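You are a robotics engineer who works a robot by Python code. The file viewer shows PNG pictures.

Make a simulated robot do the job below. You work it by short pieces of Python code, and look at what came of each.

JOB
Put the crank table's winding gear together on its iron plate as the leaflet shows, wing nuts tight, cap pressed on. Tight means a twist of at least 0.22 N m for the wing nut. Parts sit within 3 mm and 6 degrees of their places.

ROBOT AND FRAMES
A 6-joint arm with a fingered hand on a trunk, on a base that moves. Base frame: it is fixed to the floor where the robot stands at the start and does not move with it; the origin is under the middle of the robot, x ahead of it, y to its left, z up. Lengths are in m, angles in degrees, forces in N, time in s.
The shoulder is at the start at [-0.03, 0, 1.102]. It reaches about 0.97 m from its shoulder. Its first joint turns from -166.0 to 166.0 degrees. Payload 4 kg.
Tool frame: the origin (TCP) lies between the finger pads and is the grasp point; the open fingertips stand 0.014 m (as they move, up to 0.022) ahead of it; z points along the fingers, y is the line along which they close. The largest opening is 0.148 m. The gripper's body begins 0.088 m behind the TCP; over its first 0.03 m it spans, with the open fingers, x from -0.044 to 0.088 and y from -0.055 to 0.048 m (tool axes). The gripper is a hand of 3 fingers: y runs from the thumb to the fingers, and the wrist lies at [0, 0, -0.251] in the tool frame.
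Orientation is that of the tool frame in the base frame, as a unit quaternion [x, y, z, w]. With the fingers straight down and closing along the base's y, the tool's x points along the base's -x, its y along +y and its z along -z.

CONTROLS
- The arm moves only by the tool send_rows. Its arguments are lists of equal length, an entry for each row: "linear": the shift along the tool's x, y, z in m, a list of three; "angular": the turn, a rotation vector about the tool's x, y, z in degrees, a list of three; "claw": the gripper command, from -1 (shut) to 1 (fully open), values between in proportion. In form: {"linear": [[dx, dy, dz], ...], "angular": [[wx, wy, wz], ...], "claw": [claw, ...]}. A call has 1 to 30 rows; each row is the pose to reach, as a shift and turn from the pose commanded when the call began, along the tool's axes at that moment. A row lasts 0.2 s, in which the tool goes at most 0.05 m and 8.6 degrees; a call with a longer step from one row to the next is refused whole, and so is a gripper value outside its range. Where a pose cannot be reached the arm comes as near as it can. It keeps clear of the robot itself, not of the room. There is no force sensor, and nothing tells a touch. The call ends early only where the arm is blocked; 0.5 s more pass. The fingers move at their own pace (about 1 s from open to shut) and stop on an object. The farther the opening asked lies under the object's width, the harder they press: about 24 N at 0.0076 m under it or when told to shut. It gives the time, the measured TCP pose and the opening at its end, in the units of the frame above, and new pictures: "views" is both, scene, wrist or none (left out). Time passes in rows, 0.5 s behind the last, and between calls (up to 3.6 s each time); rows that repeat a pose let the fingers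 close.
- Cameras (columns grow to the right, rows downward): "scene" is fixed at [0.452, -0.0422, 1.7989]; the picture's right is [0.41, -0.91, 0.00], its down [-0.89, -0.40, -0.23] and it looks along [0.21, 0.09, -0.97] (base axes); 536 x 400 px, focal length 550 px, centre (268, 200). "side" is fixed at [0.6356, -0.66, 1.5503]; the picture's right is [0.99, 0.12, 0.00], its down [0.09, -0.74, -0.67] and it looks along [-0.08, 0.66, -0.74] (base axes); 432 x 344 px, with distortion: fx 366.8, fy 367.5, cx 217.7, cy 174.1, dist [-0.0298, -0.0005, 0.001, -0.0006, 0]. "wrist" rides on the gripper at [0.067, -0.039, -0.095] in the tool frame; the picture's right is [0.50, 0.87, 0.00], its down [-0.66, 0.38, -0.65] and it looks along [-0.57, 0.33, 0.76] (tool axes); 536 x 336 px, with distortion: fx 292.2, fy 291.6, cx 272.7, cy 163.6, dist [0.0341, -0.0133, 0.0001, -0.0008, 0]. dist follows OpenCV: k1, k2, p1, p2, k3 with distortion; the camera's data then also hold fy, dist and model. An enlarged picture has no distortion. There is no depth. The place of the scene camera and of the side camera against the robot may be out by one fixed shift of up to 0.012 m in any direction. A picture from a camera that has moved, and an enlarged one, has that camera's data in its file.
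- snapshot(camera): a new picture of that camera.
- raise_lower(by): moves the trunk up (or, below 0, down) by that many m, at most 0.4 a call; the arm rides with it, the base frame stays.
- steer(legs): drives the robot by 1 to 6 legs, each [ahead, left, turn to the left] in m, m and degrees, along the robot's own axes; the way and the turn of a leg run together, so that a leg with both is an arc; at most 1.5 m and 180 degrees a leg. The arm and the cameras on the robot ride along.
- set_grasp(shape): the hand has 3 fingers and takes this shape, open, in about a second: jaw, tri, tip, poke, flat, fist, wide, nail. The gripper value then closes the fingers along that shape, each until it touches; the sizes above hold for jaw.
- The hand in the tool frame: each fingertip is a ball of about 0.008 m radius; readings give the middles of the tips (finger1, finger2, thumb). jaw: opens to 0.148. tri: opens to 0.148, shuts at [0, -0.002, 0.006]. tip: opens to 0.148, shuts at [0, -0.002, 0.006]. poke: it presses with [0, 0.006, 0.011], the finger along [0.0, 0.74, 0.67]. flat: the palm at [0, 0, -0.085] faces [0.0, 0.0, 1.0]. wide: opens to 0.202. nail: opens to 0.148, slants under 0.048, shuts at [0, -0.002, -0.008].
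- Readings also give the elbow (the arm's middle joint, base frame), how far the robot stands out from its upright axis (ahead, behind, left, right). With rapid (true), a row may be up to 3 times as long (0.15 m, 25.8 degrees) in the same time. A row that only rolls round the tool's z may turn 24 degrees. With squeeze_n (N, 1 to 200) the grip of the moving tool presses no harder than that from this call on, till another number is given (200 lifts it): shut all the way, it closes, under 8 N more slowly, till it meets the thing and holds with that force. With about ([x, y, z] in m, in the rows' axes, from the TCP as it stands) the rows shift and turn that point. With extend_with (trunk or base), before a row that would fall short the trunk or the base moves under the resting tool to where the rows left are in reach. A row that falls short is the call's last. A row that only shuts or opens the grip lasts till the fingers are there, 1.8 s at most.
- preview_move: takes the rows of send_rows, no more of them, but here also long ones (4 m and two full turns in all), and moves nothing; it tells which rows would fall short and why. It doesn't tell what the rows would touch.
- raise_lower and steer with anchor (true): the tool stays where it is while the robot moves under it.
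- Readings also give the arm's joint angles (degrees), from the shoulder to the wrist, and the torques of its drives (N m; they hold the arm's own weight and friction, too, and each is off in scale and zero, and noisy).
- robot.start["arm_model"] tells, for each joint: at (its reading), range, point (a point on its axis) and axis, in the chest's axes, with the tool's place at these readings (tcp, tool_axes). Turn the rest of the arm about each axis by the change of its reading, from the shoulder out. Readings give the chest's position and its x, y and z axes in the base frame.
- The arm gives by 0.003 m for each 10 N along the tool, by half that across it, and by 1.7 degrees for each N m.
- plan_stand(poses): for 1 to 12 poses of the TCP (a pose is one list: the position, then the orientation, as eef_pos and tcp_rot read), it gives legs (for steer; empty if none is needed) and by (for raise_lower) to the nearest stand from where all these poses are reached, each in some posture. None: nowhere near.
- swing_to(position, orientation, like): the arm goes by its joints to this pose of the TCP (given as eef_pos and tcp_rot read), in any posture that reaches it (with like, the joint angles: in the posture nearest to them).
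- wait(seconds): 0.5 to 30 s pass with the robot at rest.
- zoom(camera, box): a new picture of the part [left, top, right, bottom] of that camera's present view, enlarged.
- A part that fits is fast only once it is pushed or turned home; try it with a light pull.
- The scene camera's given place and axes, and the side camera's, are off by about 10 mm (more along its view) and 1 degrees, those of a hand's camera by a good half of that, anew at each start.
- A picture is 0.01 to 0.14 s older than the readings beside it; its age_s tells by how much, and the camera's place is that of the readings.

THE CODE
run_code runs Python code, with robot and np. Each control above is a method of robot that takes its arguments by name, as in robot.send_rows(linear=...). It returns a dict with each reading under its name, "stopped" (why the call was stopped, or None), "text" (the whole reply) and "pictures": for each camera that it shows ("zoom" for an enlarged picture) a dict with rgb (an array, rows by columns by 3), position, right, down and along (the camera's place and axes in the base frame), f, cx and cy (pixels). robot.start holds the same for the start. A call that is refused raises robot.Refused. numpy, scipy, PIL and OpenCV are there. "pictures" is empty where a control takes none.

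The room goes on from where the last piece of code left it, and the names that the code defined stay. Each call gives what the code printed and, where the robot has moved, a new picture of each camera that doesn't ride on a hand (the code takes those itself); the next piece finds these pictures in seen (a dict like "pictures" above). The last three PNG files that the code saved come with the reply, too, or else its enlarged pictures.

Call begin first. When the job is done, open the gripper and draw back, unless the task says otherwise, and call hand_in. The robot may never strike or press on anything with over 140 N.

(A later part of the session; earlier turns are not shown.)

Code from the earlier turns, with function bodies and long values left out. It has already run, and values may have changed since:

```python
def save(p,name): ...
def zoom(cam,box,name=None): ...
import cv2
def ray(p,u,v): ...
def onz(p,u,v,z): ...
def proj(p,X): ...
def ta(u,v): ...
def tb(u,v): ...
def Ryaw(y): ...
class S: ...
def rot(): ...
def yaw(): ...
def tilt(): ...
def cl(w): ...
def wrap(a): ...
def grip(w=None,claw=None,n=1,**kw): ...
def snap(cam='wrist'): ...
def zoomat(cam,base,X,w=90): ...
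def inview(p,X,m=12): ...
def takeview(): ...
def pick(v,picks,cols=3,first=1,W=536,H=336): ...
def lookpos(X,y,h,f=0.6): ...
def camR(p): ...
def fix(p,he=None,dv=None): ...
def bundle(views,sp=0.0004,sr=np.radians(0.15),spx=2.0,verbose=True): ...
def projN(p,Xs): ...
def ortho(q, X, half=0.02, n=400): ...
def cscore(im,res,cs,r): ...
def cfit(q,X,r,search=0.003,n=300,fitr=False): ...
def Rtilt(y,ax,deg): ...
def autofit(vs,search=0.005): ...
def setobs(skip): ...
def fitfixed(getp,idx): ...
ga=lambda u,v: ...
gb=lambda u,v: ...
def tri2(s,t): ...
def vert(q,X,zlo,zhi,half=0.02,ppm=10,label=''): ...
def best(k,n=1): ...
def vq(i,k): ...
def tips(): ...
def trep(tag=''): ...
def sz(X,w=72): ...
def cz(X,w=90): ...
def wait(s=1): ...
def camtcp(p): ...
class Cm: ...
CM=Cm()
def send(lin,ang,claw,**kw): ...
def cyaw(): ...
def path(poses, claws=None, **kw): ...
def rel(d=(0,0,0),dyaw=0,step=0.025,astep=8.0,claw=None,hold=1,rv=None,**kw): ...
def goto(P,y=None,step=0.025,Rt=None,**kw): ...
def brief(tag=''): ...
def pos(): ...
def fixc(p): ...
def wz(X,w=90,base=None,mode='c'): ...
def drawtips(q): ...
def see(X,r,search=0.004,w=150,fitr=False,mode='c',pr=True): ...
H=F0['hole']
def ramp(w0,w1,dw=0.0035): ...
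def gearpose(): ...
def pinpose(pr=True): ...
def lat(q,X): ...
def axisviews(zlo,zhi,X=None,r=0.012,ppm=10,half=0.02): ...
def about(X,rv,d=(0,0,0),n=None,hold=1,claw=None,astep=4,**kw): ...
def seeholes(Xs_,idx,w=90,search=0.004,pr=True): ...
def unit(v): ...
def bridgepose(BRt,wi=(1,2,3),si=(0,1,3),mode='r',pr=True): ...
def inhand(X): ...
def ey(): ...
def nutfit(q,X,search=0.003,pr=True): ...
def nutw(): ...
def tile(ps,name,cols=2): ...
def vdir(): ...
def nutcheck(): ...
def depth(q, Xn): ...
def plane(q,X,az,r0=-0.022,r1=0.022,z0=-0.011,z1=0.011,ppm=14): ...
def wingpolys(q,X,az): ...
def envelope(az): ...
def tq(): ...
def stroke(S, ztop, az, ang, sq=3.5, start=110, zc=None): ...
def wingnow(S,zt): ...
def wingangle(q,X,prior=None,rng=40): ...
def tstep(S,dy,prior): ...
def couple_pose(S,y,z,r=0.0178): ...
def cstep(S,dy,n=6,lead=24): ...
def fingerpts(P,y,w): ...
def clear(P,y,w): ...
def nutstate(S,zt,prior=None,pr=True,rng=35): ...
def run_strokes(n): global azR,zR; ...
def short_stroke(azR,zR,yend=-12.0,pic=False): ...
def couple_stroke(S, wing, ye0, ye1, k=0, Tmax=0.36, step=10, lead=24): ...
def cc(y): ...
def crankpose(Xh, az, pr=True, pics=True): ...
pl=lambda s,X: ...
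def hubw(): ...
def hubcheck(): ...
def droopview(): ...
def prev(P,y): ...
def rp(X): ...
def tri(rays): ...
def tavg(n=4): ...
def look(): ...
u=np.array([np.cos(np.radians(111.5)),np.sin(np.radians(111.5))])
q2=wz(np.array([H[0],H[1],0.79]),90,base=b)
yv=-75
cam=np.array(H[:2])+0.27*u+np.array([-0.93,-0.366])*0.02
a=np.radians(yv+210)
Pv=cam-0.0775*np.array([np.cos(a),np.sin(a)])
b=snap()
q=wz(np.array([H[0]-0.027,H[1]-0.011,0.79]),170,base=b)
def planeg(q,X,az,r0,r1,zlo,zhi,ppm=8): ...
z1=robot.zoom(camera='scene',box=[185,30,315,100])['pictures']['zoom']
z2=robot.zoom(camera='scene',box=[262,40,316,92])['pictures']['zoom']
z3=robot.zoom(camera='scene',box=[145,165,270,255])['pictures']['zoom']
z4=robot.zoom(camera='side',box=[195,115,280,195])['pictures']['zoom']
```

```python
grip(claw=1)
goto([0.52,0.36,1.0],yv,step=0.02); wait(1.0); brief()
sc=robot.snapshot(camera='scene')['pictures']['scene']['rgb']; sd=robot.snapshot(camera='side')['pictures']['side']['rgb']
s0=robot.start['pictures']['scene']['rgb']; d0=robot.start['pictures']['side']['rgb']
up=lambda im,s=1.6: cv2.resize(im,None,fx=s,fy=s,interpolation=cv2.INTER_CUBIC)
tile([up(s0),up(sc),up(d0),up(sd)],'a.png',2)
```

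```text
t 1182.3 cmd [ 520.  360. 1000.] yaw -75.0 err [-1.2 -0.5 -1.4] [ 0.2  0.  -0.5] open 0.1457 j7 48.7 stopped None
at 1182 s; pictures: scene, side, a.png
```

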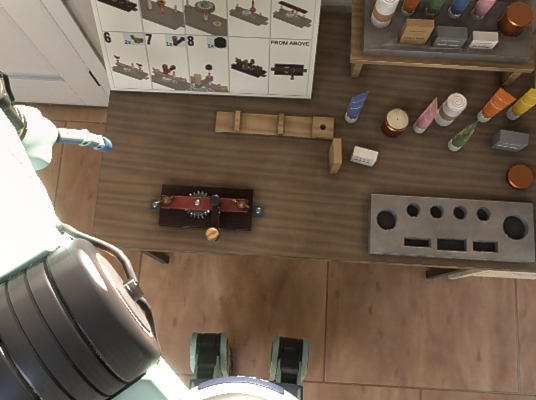

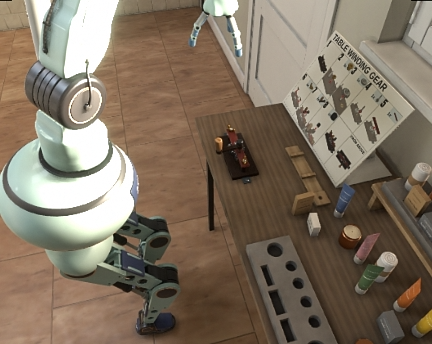

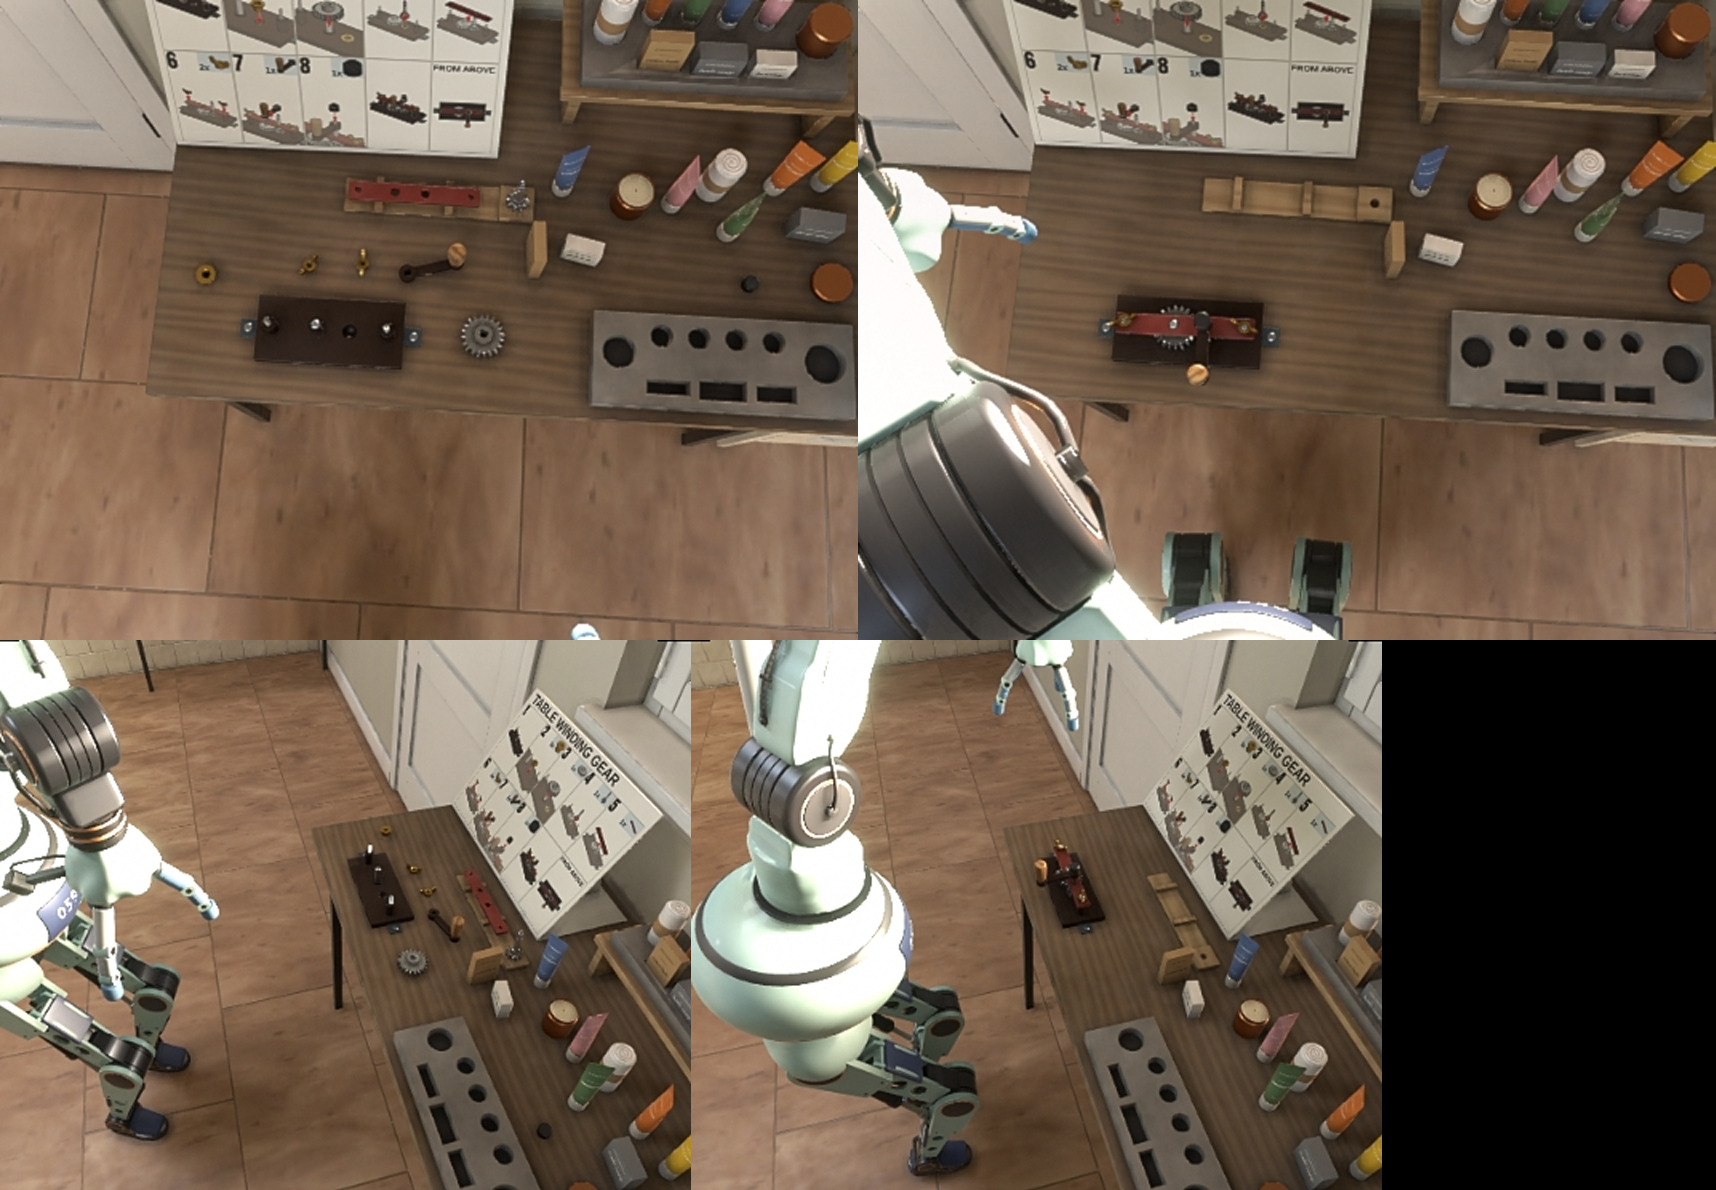

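Request:
hand_in()

```text
Handed in.
```

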